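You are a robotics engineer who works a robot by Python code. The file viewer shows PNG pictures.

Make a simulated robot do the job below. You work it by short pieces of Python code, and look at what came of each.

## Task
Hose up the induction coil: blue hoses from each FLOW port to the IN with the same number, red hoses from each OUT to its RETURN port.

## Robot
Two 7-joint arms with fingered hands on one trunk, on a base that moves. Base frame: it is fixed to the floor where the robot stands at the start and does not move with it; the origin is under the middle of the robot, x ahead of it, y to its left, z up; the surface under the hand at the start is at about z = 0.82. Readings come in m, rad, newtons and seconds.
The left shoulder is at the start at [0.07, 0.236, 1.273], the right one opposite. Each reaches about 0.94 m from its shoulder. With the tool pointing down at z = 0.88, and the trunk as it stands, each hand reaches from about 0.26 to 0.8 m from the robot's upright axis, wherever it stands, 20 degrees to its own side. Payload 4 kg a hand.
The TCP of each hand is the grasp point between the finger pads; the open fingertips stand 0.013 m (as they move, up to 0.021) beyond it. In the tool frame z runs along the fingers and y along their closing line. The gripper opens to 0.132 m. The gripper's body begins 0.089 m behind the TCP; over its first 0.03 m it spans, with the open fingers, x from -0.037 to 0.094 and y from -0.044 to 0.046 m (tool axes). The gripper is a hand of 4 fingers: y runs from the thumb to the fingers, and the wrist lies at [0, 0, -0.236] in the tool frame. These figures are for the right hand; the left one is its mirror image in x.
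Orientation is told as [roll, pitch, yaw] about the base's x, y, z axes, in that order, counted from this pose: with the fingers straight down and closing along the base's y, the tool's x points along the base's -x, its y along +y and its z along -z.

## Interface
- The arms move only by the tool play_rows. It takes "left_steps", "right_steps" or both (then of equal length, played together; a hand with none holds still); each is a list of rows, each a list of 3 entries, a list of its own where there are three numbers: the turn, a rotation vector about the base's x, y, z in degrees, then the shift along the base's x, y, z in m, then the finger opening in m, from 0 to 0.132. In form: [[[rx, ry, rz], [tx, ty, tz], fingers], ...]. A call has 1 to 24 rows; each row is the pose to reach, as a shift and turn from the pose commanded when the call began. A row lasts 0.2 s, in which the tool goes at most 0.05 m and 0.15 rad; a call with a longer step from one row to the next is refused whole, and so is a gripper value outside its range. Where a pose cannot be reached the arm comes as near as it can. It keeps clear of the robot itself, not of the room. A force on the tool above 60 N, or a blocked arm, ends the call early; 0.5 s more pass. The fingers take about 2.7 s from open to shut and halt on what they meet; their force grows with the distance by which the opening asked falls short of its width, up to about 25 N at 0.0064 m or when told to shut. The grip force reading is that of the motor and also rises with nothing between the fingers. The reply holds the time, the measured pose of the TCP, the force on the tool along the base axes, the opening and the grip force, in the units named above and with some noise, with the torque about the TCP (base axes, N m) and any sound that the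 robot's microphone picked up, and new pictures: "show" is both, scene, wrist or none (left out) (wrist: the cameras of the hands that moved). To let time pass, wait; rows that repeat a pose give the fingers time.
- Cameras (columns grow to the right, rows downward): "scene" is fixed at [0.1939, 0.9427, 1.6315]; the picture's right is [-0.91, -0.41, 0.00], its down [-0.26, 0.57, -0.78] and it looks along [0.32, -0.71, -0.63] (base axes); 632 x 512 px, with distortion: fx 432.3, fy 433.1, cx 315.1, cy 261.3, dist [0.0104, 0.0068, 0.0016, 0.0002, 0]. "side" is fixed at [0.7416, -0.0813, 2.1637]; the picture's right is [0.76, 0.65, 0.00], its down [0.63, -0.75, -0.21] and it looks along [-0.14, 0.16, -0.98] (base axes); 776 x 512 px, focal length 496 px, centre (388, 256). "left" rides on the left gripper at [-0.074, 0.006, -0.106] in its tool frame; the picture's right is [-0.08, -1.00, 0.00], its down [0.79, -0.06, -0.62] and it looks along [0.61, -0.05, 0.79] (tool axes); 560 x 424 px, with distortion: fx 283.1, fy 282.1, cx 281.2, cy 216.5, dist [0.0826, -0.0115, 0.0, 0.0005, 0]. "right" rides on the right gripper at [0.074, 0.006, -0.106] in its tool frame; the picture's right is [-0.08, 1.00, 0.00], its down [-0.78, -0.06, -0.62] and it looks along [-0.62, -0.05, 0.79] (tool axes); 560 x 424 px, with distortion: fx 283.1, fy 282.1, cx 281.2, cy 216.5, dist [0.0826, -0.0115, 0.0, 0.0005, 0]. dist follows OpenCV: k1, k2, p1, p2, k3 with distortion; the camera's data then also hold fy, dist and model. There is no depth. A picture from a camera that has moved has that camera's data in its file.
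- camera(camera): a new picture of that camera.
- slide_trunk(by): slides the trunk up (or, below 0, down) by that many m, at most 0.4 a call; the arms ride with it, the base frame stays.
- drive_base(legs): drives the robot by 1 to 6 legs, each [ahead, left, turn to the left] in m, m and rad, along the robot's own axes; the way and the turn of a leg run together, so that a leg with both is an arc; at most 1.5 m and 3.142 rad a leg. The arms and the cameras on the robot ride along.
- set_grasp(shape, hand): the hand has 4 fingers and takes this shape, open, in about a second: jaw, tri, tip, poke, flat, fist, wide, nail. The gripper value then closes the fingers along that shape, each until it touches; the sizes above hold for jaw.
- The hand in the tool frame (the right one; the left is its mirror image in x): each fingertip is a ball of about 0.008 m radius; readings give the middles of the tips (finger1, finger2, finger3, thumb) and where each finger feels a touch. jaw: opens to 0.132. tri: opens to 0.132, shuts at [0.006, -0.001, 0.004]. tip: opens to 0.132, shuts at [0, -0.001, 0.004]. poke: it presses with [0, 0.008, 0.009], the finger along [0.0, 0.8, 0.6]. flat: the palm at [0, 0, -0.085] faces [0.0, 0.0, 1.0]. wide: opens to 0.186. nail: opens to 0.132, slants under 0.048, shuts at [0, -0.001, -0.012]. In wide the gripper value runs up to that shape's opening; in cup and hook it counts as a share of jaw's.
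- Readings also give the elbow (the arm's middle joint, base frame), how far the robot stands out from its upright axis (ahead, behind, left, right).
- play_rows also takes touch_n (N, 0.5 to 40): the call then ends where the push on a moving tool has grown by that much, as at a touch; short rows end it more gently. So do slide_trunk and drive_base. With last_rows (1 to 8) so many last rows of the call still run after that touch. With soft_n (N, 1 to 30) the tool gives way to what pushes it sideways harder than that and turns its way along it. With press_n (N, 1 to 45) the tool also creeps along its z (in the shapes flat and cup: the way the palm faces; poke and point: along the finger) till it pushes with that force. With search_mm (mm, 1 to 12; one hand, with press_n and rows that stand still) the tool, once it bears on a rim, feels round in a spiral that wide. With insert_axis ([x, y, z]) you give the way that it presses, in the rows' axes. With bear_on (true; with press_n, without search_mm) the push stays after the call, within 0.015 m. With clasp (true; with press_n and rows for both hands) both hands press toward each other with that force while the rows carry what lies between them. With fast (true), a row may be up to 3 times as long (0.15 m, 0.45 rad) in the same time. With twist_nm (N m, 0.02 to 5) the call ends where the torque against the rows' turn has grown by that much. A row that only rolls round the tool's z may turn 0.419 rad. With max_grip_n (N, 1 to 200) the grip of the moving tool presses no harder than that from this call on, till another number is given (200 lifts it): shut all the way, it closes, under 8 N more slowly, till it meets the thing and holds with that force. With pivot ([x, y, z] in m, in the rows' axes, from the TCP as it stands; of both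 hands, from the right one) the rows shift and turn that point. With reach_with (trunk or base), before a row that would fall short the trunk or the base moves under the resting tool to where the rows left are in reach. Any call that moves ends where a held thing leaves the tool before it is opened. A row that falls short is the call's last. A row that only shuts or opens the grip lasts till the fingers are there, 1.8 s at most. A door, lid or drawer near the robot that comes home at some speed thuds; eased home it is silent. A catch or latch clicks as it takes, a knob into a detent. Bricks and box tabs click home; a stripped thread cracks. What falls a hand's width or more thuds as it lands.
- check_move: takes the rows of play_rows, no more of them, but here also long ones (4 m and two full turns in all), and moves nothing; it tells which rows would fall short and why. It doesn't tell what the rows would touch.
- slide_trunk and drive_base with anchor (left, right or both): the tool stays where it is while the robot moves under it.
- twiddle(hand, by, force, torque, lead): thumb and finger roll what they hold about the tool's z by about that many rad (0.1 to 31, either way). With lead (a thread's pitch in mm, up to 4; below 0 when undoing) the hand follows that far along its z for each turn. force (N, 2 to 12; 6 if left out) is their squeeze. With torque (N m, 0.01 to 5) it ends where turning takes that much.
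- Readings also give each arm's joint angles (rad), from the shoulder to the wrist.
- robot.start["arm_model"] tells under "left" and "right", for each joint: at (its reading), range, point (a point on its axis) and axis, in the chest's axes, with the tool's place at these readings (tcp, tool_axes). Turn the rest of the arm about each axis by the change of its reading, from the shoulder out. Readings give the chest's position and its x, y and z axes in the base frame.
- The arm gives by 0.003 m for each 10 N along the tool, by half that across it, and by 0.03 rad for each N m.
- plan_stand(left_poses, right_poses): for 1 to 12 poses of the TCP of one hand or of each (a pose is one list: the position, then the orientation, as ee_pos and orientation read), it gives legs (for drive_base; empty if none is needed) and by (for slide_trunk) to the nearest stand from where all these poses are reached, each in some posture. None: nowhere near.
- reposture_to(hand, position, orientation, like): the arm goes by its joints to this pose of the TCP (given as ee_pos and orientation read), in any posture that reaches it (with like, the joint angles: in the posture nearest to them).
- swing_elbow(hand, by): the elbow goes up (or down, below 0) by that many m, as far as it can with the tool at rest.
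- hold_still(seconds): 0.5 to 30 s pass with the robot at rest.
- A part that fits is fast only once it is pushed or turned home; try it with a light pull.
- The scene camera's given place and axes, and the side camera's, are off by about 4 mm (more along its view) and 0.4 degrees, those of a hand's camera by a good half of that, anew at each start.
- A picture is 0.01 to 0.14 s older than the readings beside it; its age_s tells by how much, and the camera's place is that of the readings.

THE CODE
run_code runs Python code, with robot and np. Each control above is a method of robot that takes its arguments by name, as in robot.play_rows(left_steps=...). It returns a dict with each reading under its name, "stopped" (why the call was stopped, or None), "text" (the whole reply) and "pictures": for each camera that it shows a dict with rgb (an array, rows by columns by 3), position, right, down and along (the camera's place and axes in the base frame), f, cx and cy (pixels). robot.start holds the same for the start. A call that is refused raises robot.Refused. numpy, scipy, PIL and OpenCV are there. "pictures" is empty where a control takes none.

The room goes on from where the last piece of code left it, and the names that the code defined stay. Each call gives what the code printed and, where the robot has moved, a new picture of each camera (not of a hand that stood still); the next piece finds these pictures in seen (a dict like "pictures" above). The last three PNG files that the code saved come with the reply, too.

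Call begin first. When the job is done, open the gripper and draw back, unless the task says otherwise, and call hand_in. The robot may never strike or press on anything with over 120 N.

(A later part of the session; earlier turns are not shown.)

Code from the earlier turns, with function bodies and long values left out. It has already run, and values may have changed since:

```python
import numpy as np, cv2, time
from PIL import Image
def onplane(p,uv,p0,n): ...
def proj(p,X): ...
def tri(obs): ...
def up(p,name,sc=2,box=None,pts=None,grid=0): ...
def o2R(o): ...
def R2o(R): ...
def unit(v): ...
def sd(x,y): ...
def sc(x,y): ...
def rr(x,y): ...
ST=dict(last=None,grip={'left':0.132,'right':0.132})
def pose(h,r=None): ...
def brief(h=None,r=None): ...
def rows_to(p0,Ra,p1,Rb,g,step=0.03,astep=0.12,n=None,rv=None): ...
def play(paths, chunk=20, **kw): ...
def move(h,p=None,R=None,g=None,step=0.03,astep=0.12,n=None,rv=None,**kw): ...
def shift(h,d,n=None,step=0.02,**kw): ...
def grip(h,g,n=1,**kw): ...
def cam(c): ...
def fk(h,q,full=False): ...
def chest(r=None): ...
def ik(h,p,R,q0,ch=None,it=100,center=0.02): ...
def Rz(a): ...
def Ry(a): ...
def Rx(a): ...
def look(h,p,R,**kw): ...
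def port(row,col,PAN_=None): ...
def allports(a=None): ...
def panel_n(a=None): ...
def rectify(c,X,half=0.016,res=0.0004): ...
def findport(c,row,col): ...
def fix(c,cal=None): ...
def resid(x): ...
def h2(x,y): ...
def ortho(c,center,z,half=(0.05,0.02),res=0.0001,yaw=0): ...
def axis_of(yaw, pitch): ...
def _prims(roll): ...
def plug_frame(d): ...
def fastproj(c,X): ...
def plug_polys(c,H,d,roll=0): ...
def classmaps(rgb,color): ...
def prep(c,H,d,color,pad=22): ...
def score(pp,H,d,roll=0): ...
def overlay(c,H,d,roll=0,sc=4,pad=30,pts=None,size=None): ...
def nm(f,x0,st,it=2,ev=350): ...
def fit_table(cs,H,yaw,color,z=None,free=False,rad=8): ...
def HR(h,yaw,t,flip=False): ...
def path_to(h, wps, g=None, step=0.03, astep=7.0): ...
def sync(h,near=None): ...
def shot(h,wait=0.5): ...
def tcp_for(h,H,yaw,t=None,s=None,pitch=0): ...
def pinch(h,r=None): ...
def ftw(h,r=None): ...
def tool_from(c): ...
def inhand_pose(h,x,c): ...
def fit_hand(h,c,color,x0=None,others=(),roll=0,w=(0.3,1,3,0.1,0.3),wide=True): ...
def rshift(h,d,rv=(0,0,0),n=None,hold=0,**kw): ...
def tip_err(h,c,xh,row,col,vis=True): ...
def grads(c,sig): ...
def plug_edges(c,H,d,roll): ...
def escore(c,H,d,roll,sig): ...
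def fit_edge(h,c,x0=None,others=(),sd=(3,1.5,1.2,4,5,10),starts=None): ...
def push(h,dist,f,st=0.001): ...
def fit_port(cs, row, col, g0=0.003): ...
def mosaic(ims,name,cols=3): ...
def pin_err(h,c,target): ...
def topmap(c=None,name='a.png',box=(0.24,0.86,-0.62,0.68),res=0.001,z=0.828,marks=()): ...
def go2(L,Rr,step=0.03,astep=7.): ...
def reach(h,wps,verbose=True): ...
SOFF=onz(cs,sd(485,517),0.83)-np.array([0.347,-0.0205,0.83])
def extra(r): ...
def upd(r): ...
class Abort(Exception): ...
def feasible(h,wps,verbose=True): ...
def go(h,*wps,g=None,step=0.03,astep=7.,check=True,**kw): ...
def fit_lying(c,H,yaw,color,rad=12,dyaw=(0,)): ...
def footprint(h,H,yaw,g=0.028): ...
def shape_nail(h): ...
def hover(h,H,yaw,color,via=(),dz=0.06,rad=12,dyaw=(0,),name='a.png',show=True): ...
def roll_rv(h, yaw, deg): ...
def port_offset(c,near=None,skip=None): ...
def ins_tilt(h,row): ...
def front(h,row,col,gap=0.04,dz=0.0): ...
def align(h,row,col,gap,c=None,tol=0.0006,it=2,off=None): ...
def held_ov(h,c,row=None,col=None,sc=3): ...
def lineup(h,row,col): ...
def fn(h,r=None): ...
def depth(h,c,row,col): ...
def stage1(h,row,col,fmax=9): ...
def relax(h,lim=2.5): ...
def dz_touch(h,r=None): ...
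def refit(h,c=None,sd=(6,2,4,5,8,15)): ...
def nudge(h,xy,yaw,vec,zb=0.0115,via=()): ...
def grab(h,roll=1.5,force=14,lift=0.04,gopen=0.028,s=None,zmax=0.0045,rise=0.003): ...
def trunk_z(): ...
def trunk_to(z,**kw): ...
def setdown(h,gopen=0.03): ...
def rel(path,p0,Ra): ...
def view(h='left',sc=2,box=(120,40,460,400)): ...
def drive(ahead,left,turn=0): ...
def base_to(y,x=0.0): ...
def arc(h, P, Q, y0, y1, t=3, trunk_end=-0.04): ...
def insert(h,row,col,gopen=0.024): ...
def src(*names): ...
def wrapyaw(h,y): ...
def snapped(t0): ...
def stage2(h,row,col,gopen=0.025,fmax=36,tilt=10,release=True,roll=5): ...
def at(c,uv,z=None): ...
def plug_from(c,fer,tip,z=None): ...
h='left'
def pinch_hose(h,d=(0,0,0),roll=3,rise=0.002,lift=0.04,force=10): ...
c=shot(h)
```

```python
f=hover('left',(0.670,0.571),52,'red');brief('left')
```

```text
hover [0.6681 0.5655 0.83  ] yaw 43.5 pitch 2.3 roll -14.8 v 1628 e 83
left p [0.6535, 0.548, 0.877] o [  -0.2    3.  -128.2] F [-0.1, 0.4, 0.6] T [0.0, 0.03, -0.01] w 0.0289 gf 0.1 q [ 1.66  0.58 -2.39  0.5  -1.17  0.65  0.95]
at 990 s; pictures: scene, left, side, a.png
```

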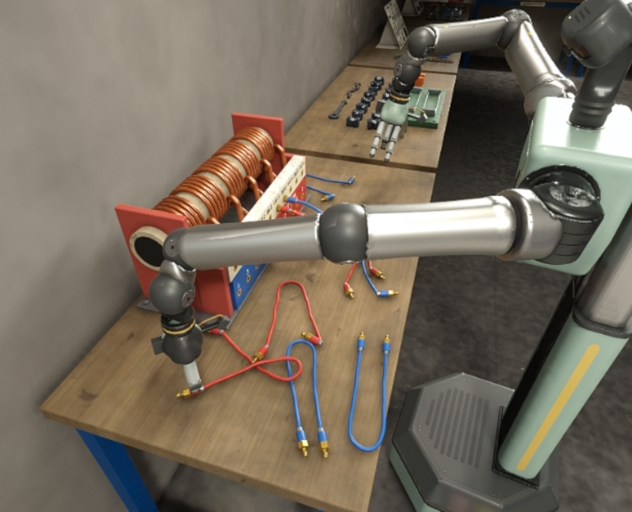

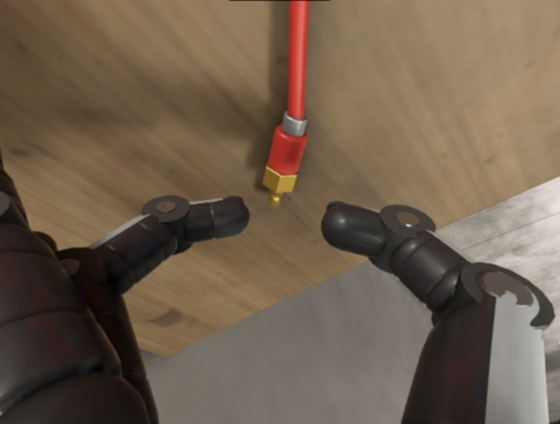

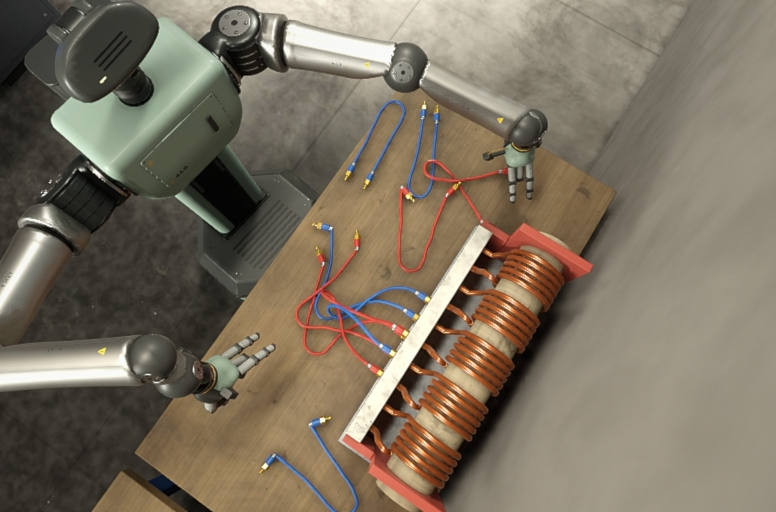

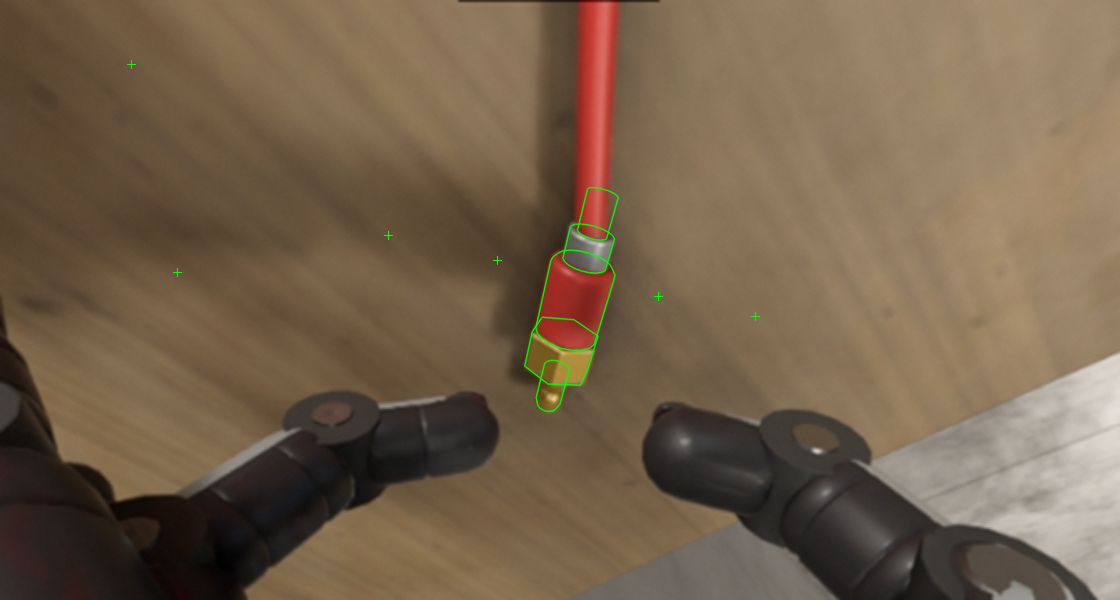

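```python
trunk_to(-0.10,anchor='both');brief('left')
grab('left');brief('left')
```

```text
left p [0.6531, 0.5477, 0.8781] o [  -0.2    3.  -128.2] F [-0.4, -0.4, 0.1] T [-0.02, 0.02, 0.0] w 0.0289 gf 0.0 q [ 1.76  0.58 -2.43  0.52 -1.27  0.68  0.9 ]
down: ball height -0.2 mm [-0.8, 0.5, 2.8] [None, None, None, [-0.0028, -0.0214, -0.0029]]
 open: xh [ 27.5   0.5  -3.7   0.4  -0.8 -17.4] e 103 True
 shut 0.0143 [-0.7, 0.7, 1.9] ([0.0001, 0.0075, -0.0068], [-0.0006, -0.0109, -0.0086])
 xh [29.6  0.4 -4.8 -1.2 -1.3 -0.7] e 64 dz -4.6 w 0.0102
left p [0.6479, 0.542, 0.861] o [   1.1    3.2 -136.1] F [-0.1, 0.6, -0.2] T [-0.01, 0.01, -0.02] w 0.0102 gf 14.4 q [ 1.75  0.67 -2.24  0.63 -1.28  0.5   0.77]
at 1004 s; pictures: scene, left, side, b.png
```

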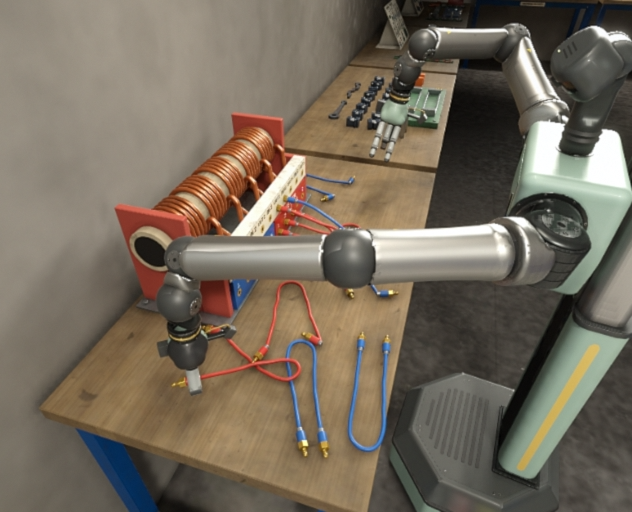

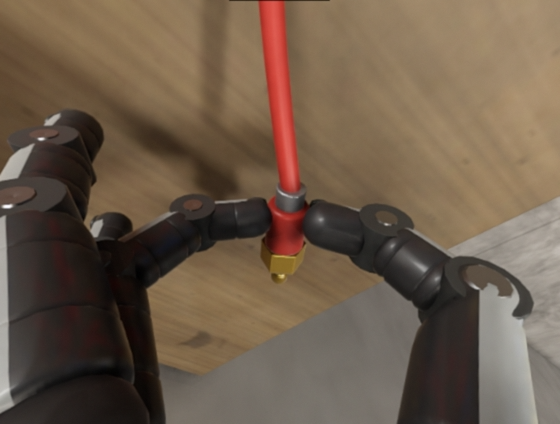

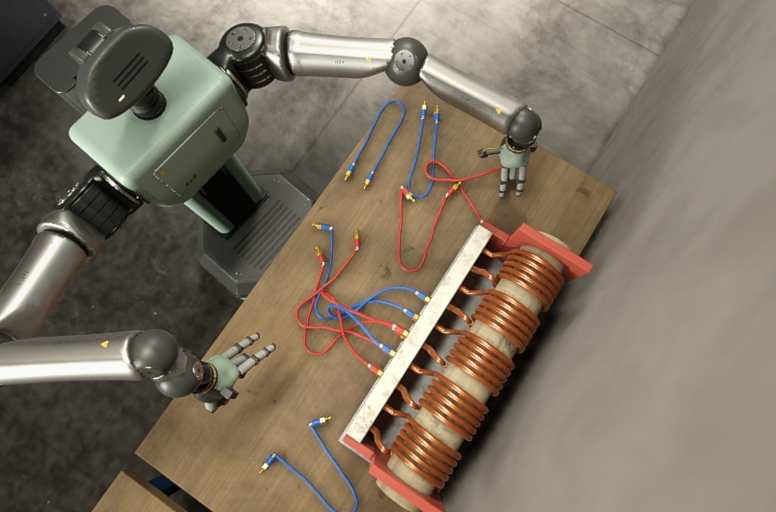

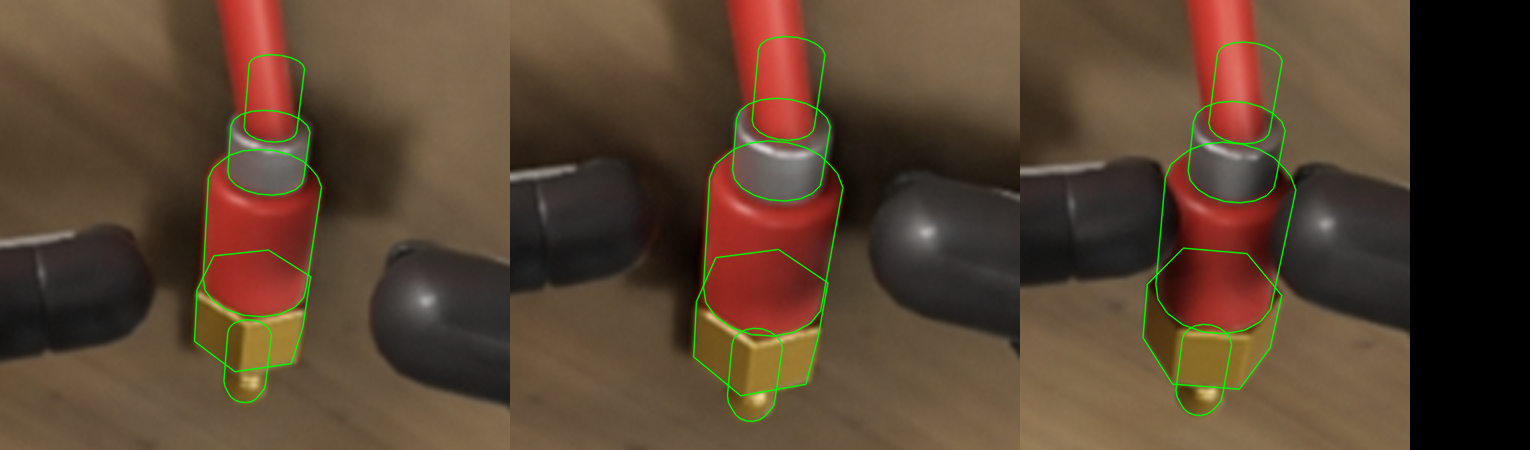

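```python
h='left'
go(h,([0.61,0.52,1.0],35,3),([0.57,0.49,1.13],20,3),step=0.015,astep=5)
trunk_to(0.18);brief(h);Image.fromarray(refit(h)).save('b.png')
```

```text
SHORT left ['row 5, 6 (row 5: joint 3, 5 at its end (1 is at the shoulder); short by 0.02 m and 0.035 rad; another posture of the arm reaches the last pose; with reach_with the robot looks for a place from which the rows are in reach)']
Traceback (most recent call last):
  File "code99", line 2, in <module>
    go(h,([0.61,0.52,1.0],35,3),([0.57,0.49,1.13],20,3),step=0.015,astep=5)
    ~~^^^^^^^^^^^^^^^^^^^^^^^^^^^^^^^^^^^^^^^^^^^^^^^^^^^^^^^^^^^^^^^^^^^^^
Abort: path
at 1004 s; pictures: scene, side
```

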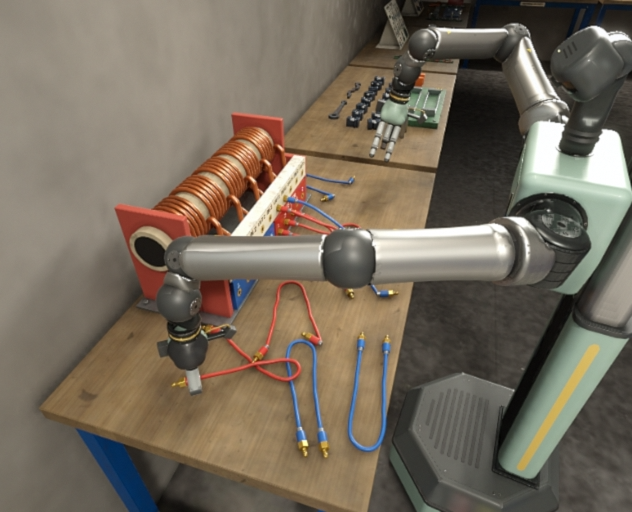

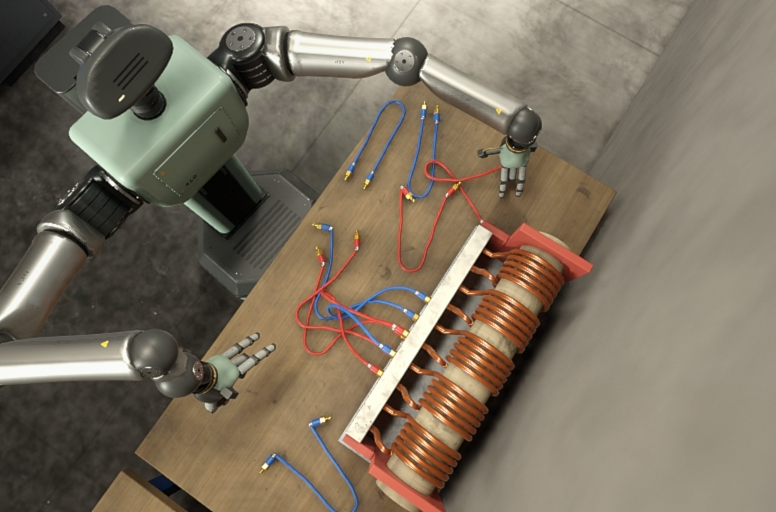

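```python
go(h,([0.62,0.52,0.98],38,10),step=0.015,astep=5)
trunk_to(0.18);sync(h)
go(h,([0.59,0.49,1.41],25,22),step=0.015,astep=5)
brief(h);Image.fromarray(refit(h)).save('b.png')
```

```text
left p [0.5883, 0.4903, 1.4117] o [   0.2   21.9 -154.6] F [1.0, 0.4, -1.8] T [0.0, 0.01, 0.0] w 0.0101 gf 13.7 q [ 2.6   0.93 -2.34  1.48 -1.47  0.26  0.83]
 xh [30.   0.6 -5.3 -0.9 -1.3  1.9] e 104 dz -5.2 w 0.0101
at 1015 s; pictures: scene, right, left, side, b.png
```

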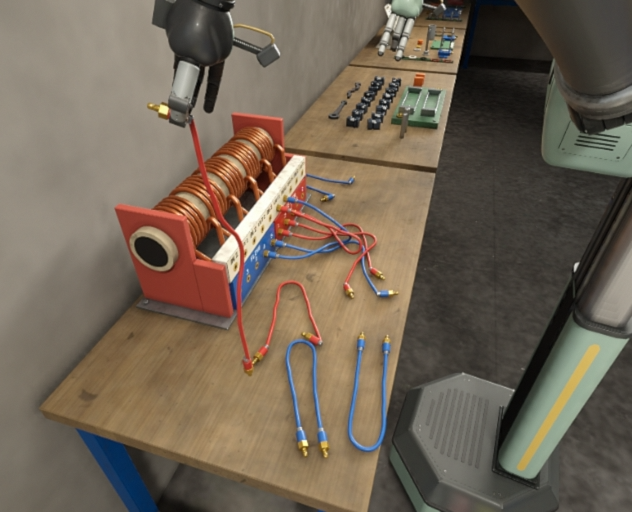

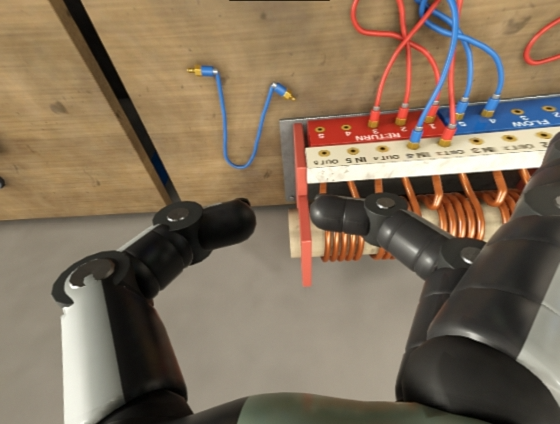

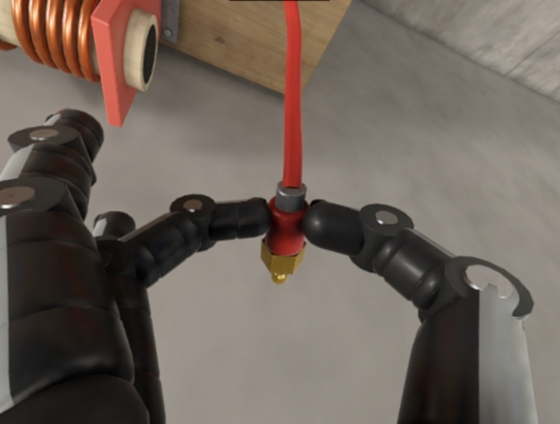

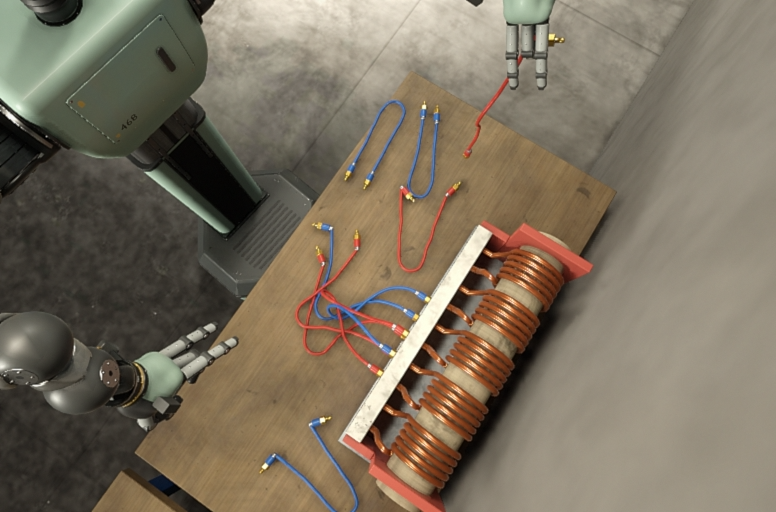

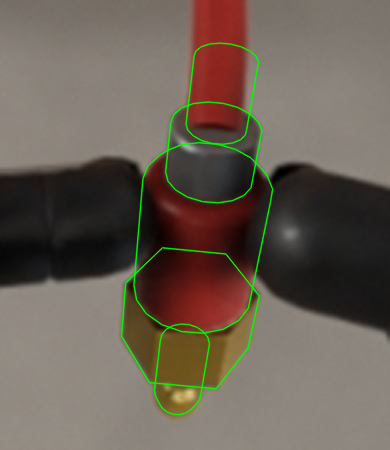

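```python
sync('right')
go('right',([0.45,-0.48,1.33],-15,20))
go(h,([0.50,0.38,1.43],10,28),([0.48,0.15,1.44],-10,30),step=0.015,astep=4)
brief(h)
base_to(-0.50,0.02);brief(h);print(ST['last']['stands out'])
```

```text
SHORT right ['row 3 (row 3: joint 3, 5 at its end (1 is at the shoulder); short by 0.049 m and 0.122 rad; another posture of the arm reaches the last pose; with reach_with the robot looks for a place from which the rows are in reach)']
Traceback (most recent call last):
  File "code101", line 2, in <module>
    go('right',([0.45,-0.48,1.33],-15,20))
    ~~^^^^^^^^^^^^^^^^^^^^^^^^^^^^^^^^^^^^
Abort: path
at 1018 s; pictures: scene, side
```

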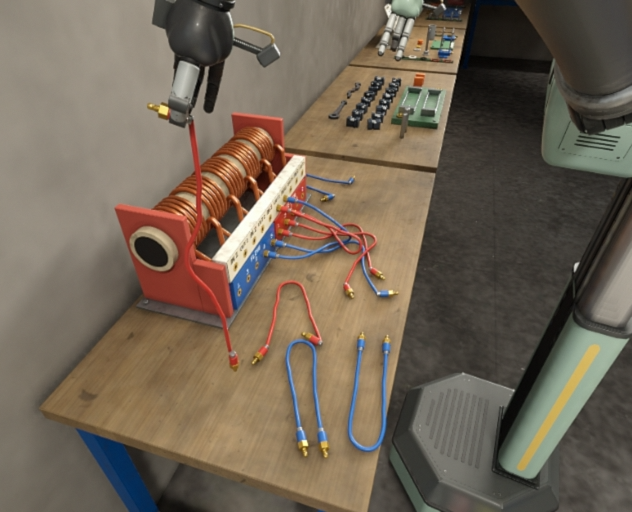

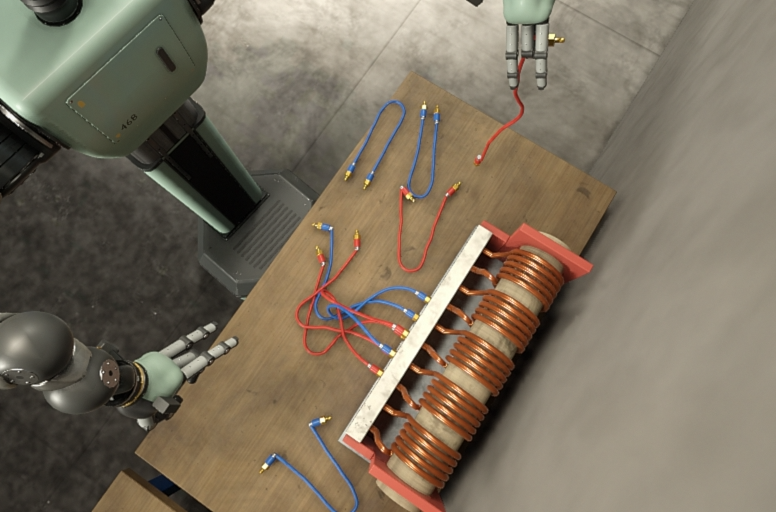

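```python
go('right',([0.50,-0.46,1.33],-25,32))
go(h,([0.51,0.38,1.43],10,30),([0.49,0.15,1.44],-10,32),step=0.015,astep=4)
brief(h)
base_to(-0.50,0.02);brief(h);print(ST['last']['stands out'])
```

```text
left p [0.4911, 0.1514, 1.4401] o [ -0.1  32.1 169.7] F [1.4, -0.5, -0.9] T [0.0, 0.04, -0.01] w 0.01 gf 13.5 q [ 2.72  0.72 -2.    2.23 -1.18  0.33  1.34]
base [0.0123, -0.5005, -0.001]
left p [0.5073, -0.3427, 1.439] o [  0.2  32.3 169.8] F [0.5, -0.3, -1.8] T [-0.01, 0.0, -0.01] w 0.01 gf 14.2 q [ 2.72  0.73 -2.01  2.24 -1.18  0.33  1.34]
[0.566, 0.288, 0.524, 0.641]
at 1034 s; pictures: scene, right, left, side
```

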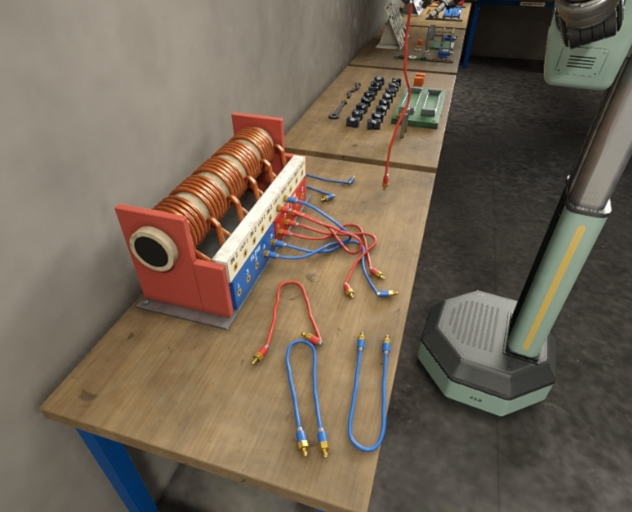

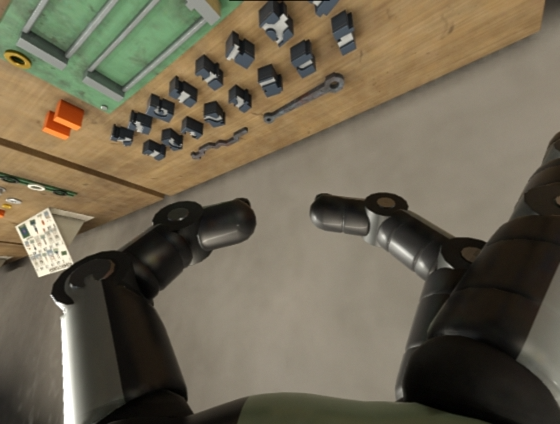

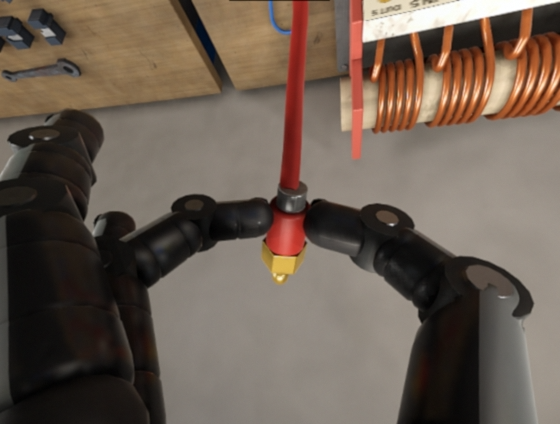

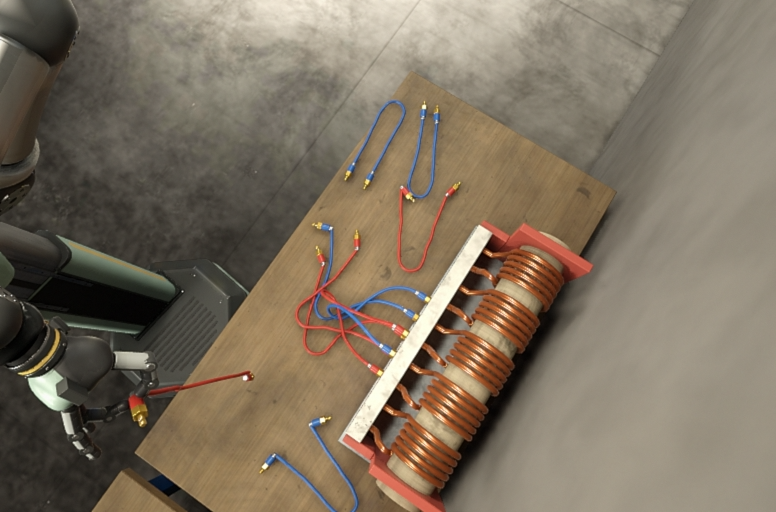

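```python
code='''
def arc_pts(P,Q,y0,y1,t0,t1,fs=(0.12,0.3,0.5,0.7,0.85,1.0),r0=0.51):
    P=np.array([P[0],P[1],0.82]);Q=np.array(Q,float);d=Q-P;L=np.hypot(*d[:2]);e=np.r_[d[:2]/L,0];thq=np.arctan2(L,d[2]);rq=np.linalg.norm(d);w=[]
    for f in fs:
        th=thq*f;r=r0+(rq-r0)*f**2;w.append((P+e*r*np.sin(th)+[0,0,r*np.cos(th)],y0+(y1-y0)*f,t0+(t1-t0)*f))
    return w
'''
open('lib21.py','w').write(code);exec(code)
go(h,([0.52,-0.52,1.41],-10,30),step=0.012,astep=4)
upd(robot.hold_still(seconds=3))
w=arc_pts((0.51,-0.52),(0.665,-0.20,0.94),-10,7,25,3)
go(h,([0.515,-0.52,1.35],-10,25),*w[:4],step=0.015,astep=4)
trunk_to(-0.04,anchor='left');sync('right');sync(h)
go(h,*w[4:],step=0.015,astep=4)
c=shot(h);Image.fromarray(refit(h,c)).save('b.png');brief(h)
topmap(None,'a.png',box=(0.28,0.86,-0.68,0.2),res=0.0008);
```

```text
xh [30.2  0.9 -5.5 -0.9 -0.2 -4.3] e 63 dz -5.3 w 0.0096
left p [0.6661, -0.1993, 0.9386] o [   0.3    3.4 -173. ] F [0.5, -0.9, 0.5] T [-0.03, 0.0, 0.02] w 0.0096 gf 13.7 q [ 1.92  0.57 -2.18  1.28 -1.2   0.36  0.82]
at 1060 s; pictures: scene, right, left, side, b.png, a.png
```

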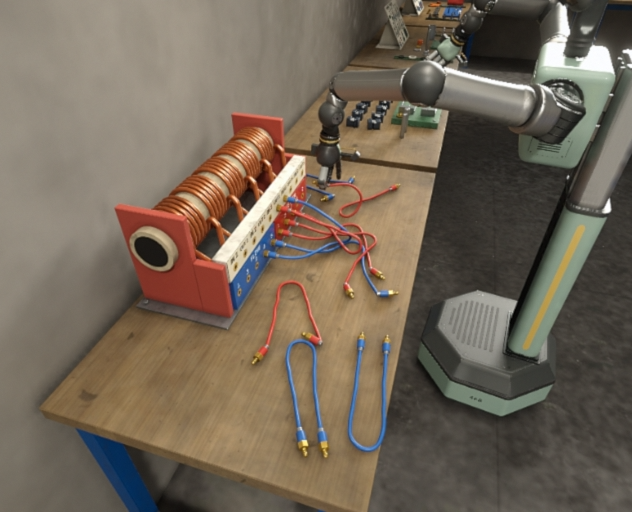

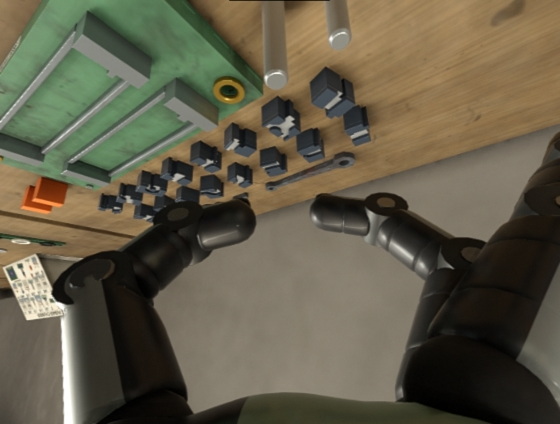

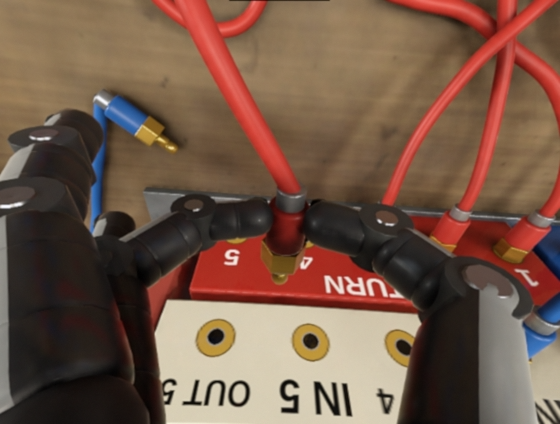

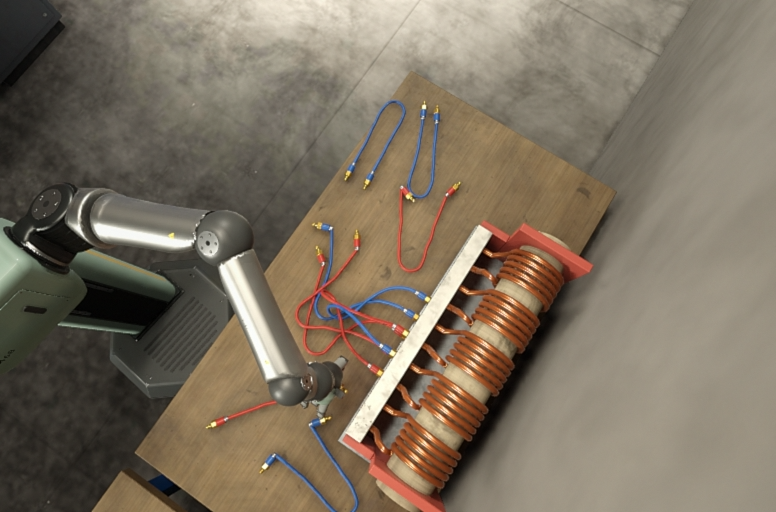

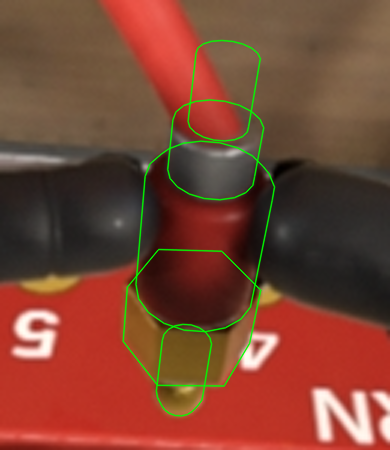

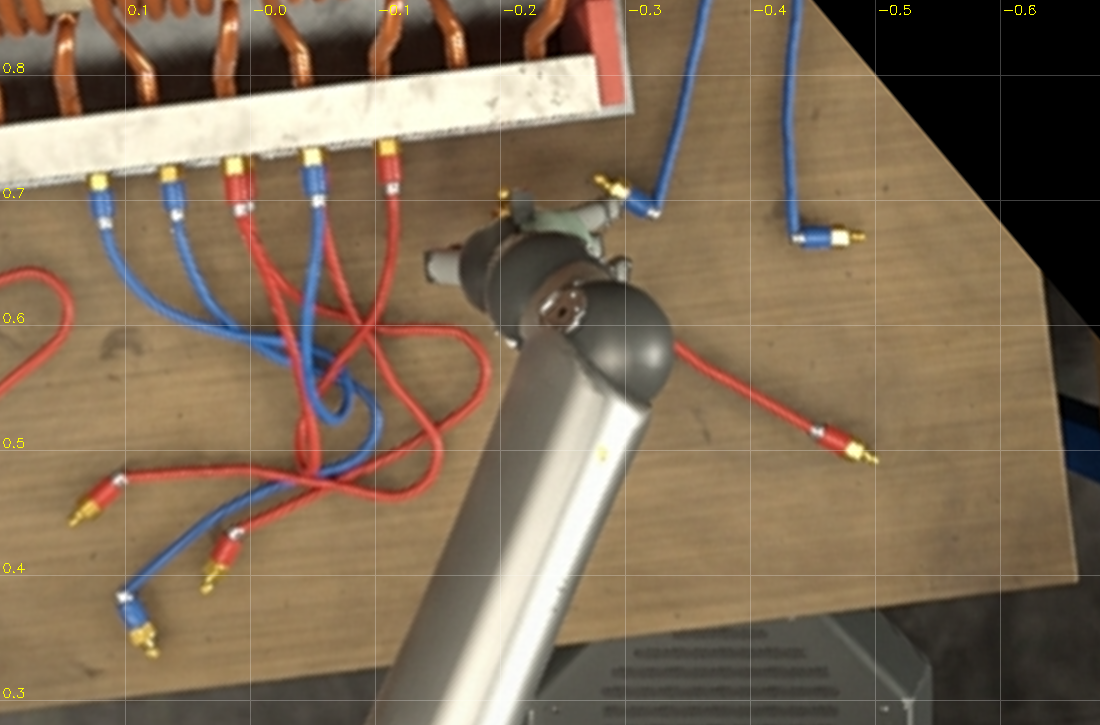

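```python
brief('right')
go(h,front(h,0,8,0.03,0.02),step=0.012)
c=shot(h);refit(h,c);up(c,'a.png',2);brief(h)
insert(h,0,8);brief(h)
```

```text
right p [0.516, -0.9594, 1.1089] o [  0.  -31.9 -24.8] F [0.8, 0.9, 0.6] T [0.04, 0.01, 0.01] w 0.022 gf 0.0 q [ 2.83  1.28 -2.48  2.17 -1.48 -0.1   1.18]
 xh [30.6  0.8 -5.8 -1.5 -0.2  1. ] e 58 dz -5.7 w 0.0096
left p [0.6779, -0.1751, 0.884] o [  -0.2    2.6 -172.2] F [-0.2, 0.0, -0.7] T [-0.02, -0.02, 0.01] w 0.0096 gf 14.0 q [ 1.8   0.54 -2.21  1.14 -1.14  0.35  0.76]
 xh [30.7  0.8 -5.8 -1.6 -0.2  0.9] e 61 dz -5.8 w 0.0096
 aligned 0.016 [ 0.3 -0.2 -0.4] ang 0.7 off [-0.1  1.   0.4] 1
 xh [31.1  0.8 -6.2 -1.  -0.2 -0.7] e 47 dz -6.2 w 0.0096
 aligned 0.004 [ 0.3 -2.2  0.3] ang 0.3 off [-0.1  1.   0.4] 0
 stage1 [(1.8, -0.3), (5.0, 1.8), (8.4, 3.0), (10.4, 3.5), (11.9, 4.5)] [11.9 -1.2  0.5] [-3.9, -2.3, 0.3]
 released: gap,yaw,pitch [-2.  -3.2  2. ]
  > heard: snap
 stage2 [(45.8, 1.5), (46.2, 10.7), (45.7, 20.3), (43.7, 26.3), (43.6, 31.4), (39.7, 31.0)] [None, [0.0034, 0.0038, -0.0051], None, [0.0058, -0.0081, -0.0036]]
 after: snap True gap,yaw,pitch [-2.  -0.1  2.4]
left p [0.6955, -0.1733, 0.9357] o [   5.1    9.5 -172.4] F [-0.3, -0.6, -0.7] T [-0.01, 0.01, -0.04] w 0.0225 gf 0.0 q [ 1.84  0.68 -2.06  1.24 -1.15  0.26  0.72]
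at 1095 s; pictures: scene, left, side, a.png, b.png
```

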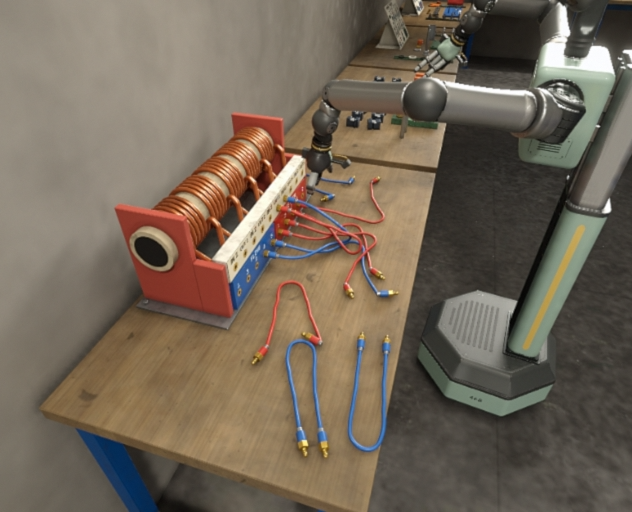

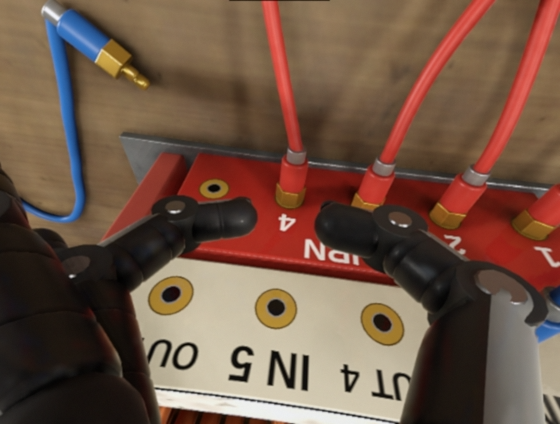

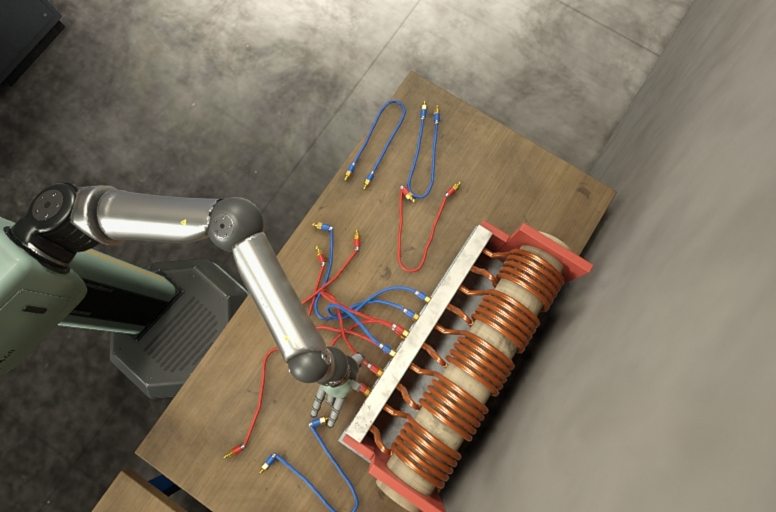

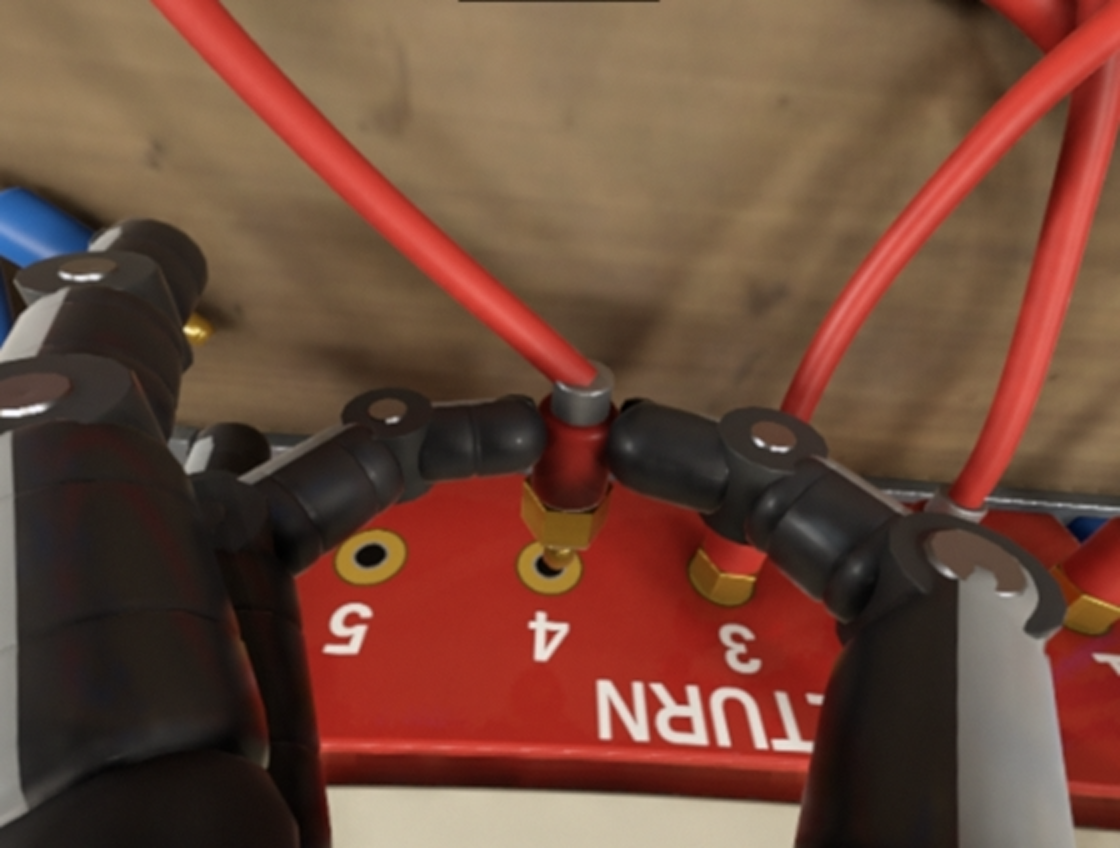

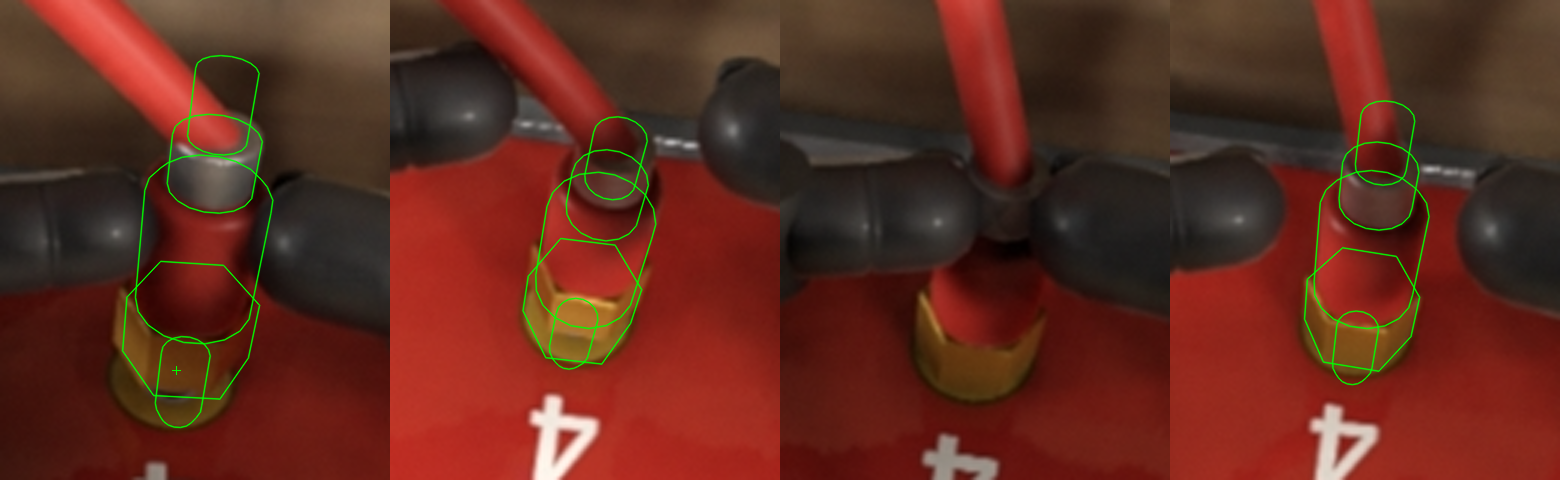

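```python
s=open('lib18.py').read()
s=s.replace("    p,R=tool_from(c);r=rshift(h,X-n*(o[0][0]/1000+0.054)","    gp=o[0][0] if o[0][0]>4 else max(6.,17.5-G[h]['depth'])\n    p,R=tool_from(c);r=rshift(h,X-n*(gp/1000+0.054)")
open('lib18.py','w').write(s);exec(s)
c=cam('side');a,b=at(c,(243,447)),at(c,(224,459));print(a-SOFF,b-SOFF)
H0,y0=plug_from(c,(243,447),(224,459));H0=H0-SOFF;print(H0,y0)
go(h,([0.66,-0.19,1.0],7,10))
f=hover(h,H0[:2],y0,'red',dyaw=(-15,0,15));brief(h)
```

```text
[ 0.5975 -0.4742  0.829 ] [ 0.5807 -0.526   0.829 ]
[ 0.5854 -0.5115  0.829 ] -107.97452920483678
hover [ 0.581  -0.509   0.8288] yaw -108.6 pitch -1.7 roll -17.3 v 1338 e 49
left p [0.5951, -0.4843, 0.8773] o [-0.2  3.2 72. ] F [-0.7, 0.2, 0.0] T [-0.02, -0.02, -0.01] w 0.0274 gf 0.1 q [ 1.86  0.08 -2.2   1.39 -0.96  0.41 -0.54]
at 1102 s; pictures: scene, left, side, a.png
```

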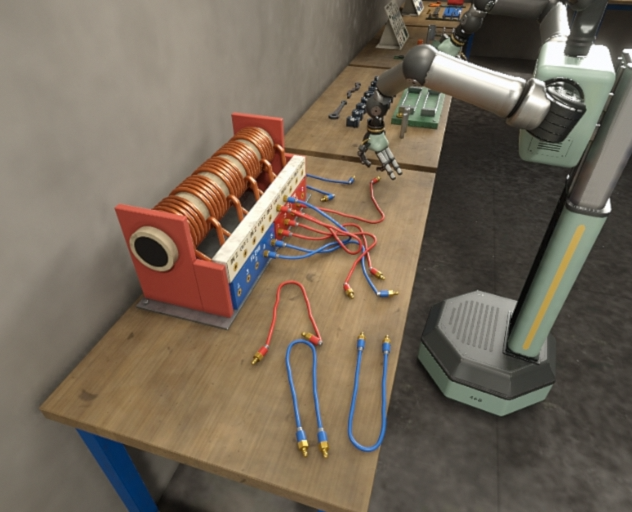

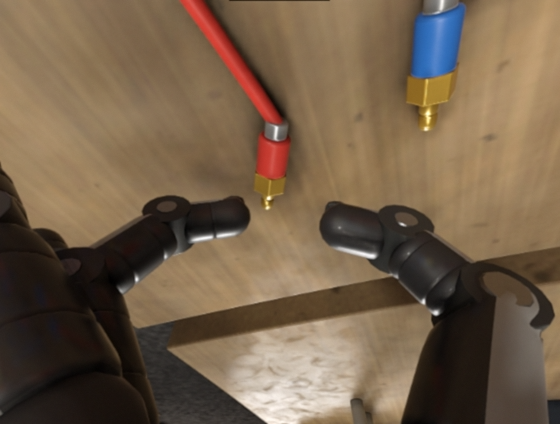

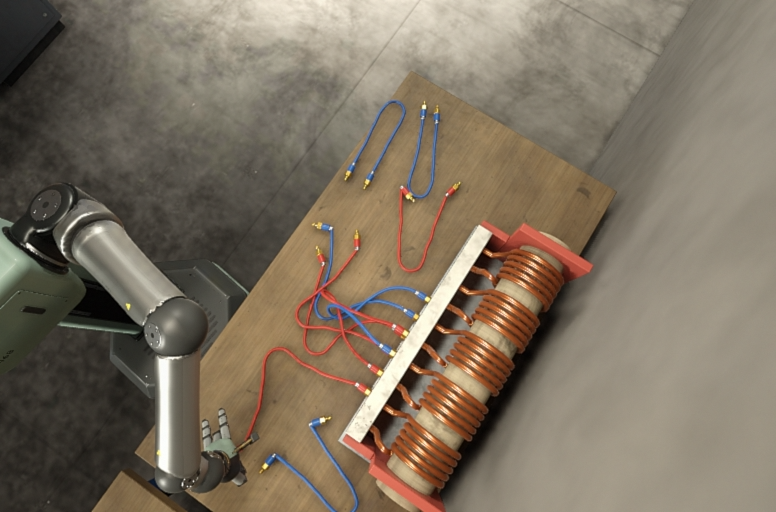

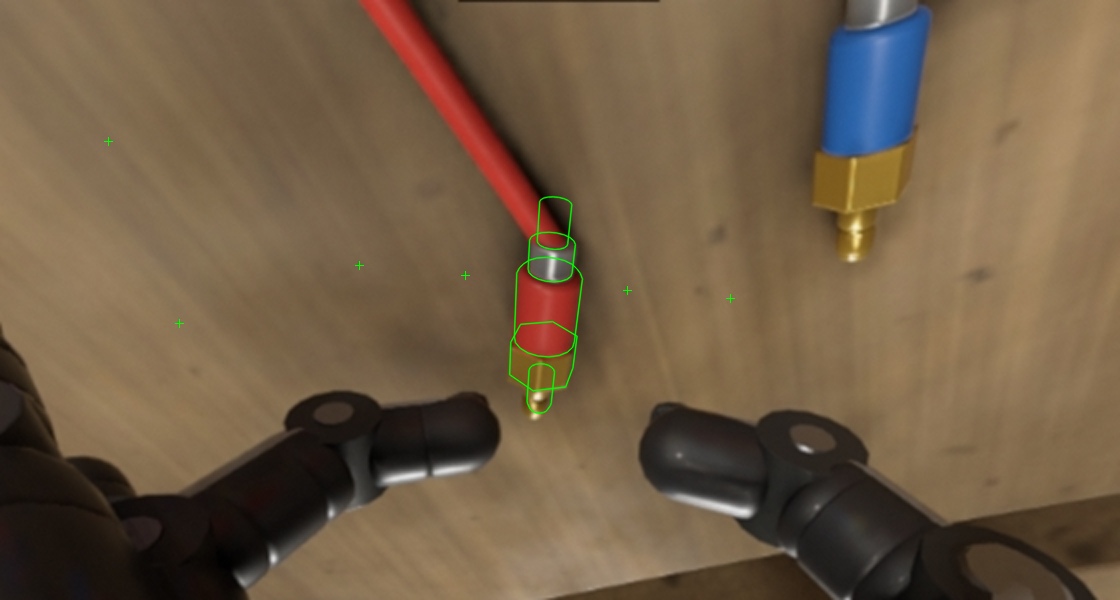

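```python
grab(h);brief(h)
```

```text
down: ball height 0.1 mm [0.9, -0.5, 3.5] [None, None, None, [-0.0029, -0.0207, -0.0027]]
 open: xh [29.2 -0.4 -4.3 -0.2 -0.8 23.8] e 95 True
 shut 0.0139 [-0.8, 0.1, -1.3] ([0.0, 0.0082, -0.012], [-0.0002, -0.01, -0.0126])
 xh [27.   0.4 -0.5 -0.1 -4.8 26.7] e 83 dz -0.1 w 0.0125
left p [0.5879, -0.4818, 0.8622] o [ 1.3  3.2 69.2] F [-0.2, 0.0, -0.1] T [-0.03, 0.01, -0.03] w 0.0125 gf 13.8 q [ 1.81  0.09 -2.18  1.37 -1.    0.39 -0.62]
at 1115 s; pictures: scene, left, side, b.png
```

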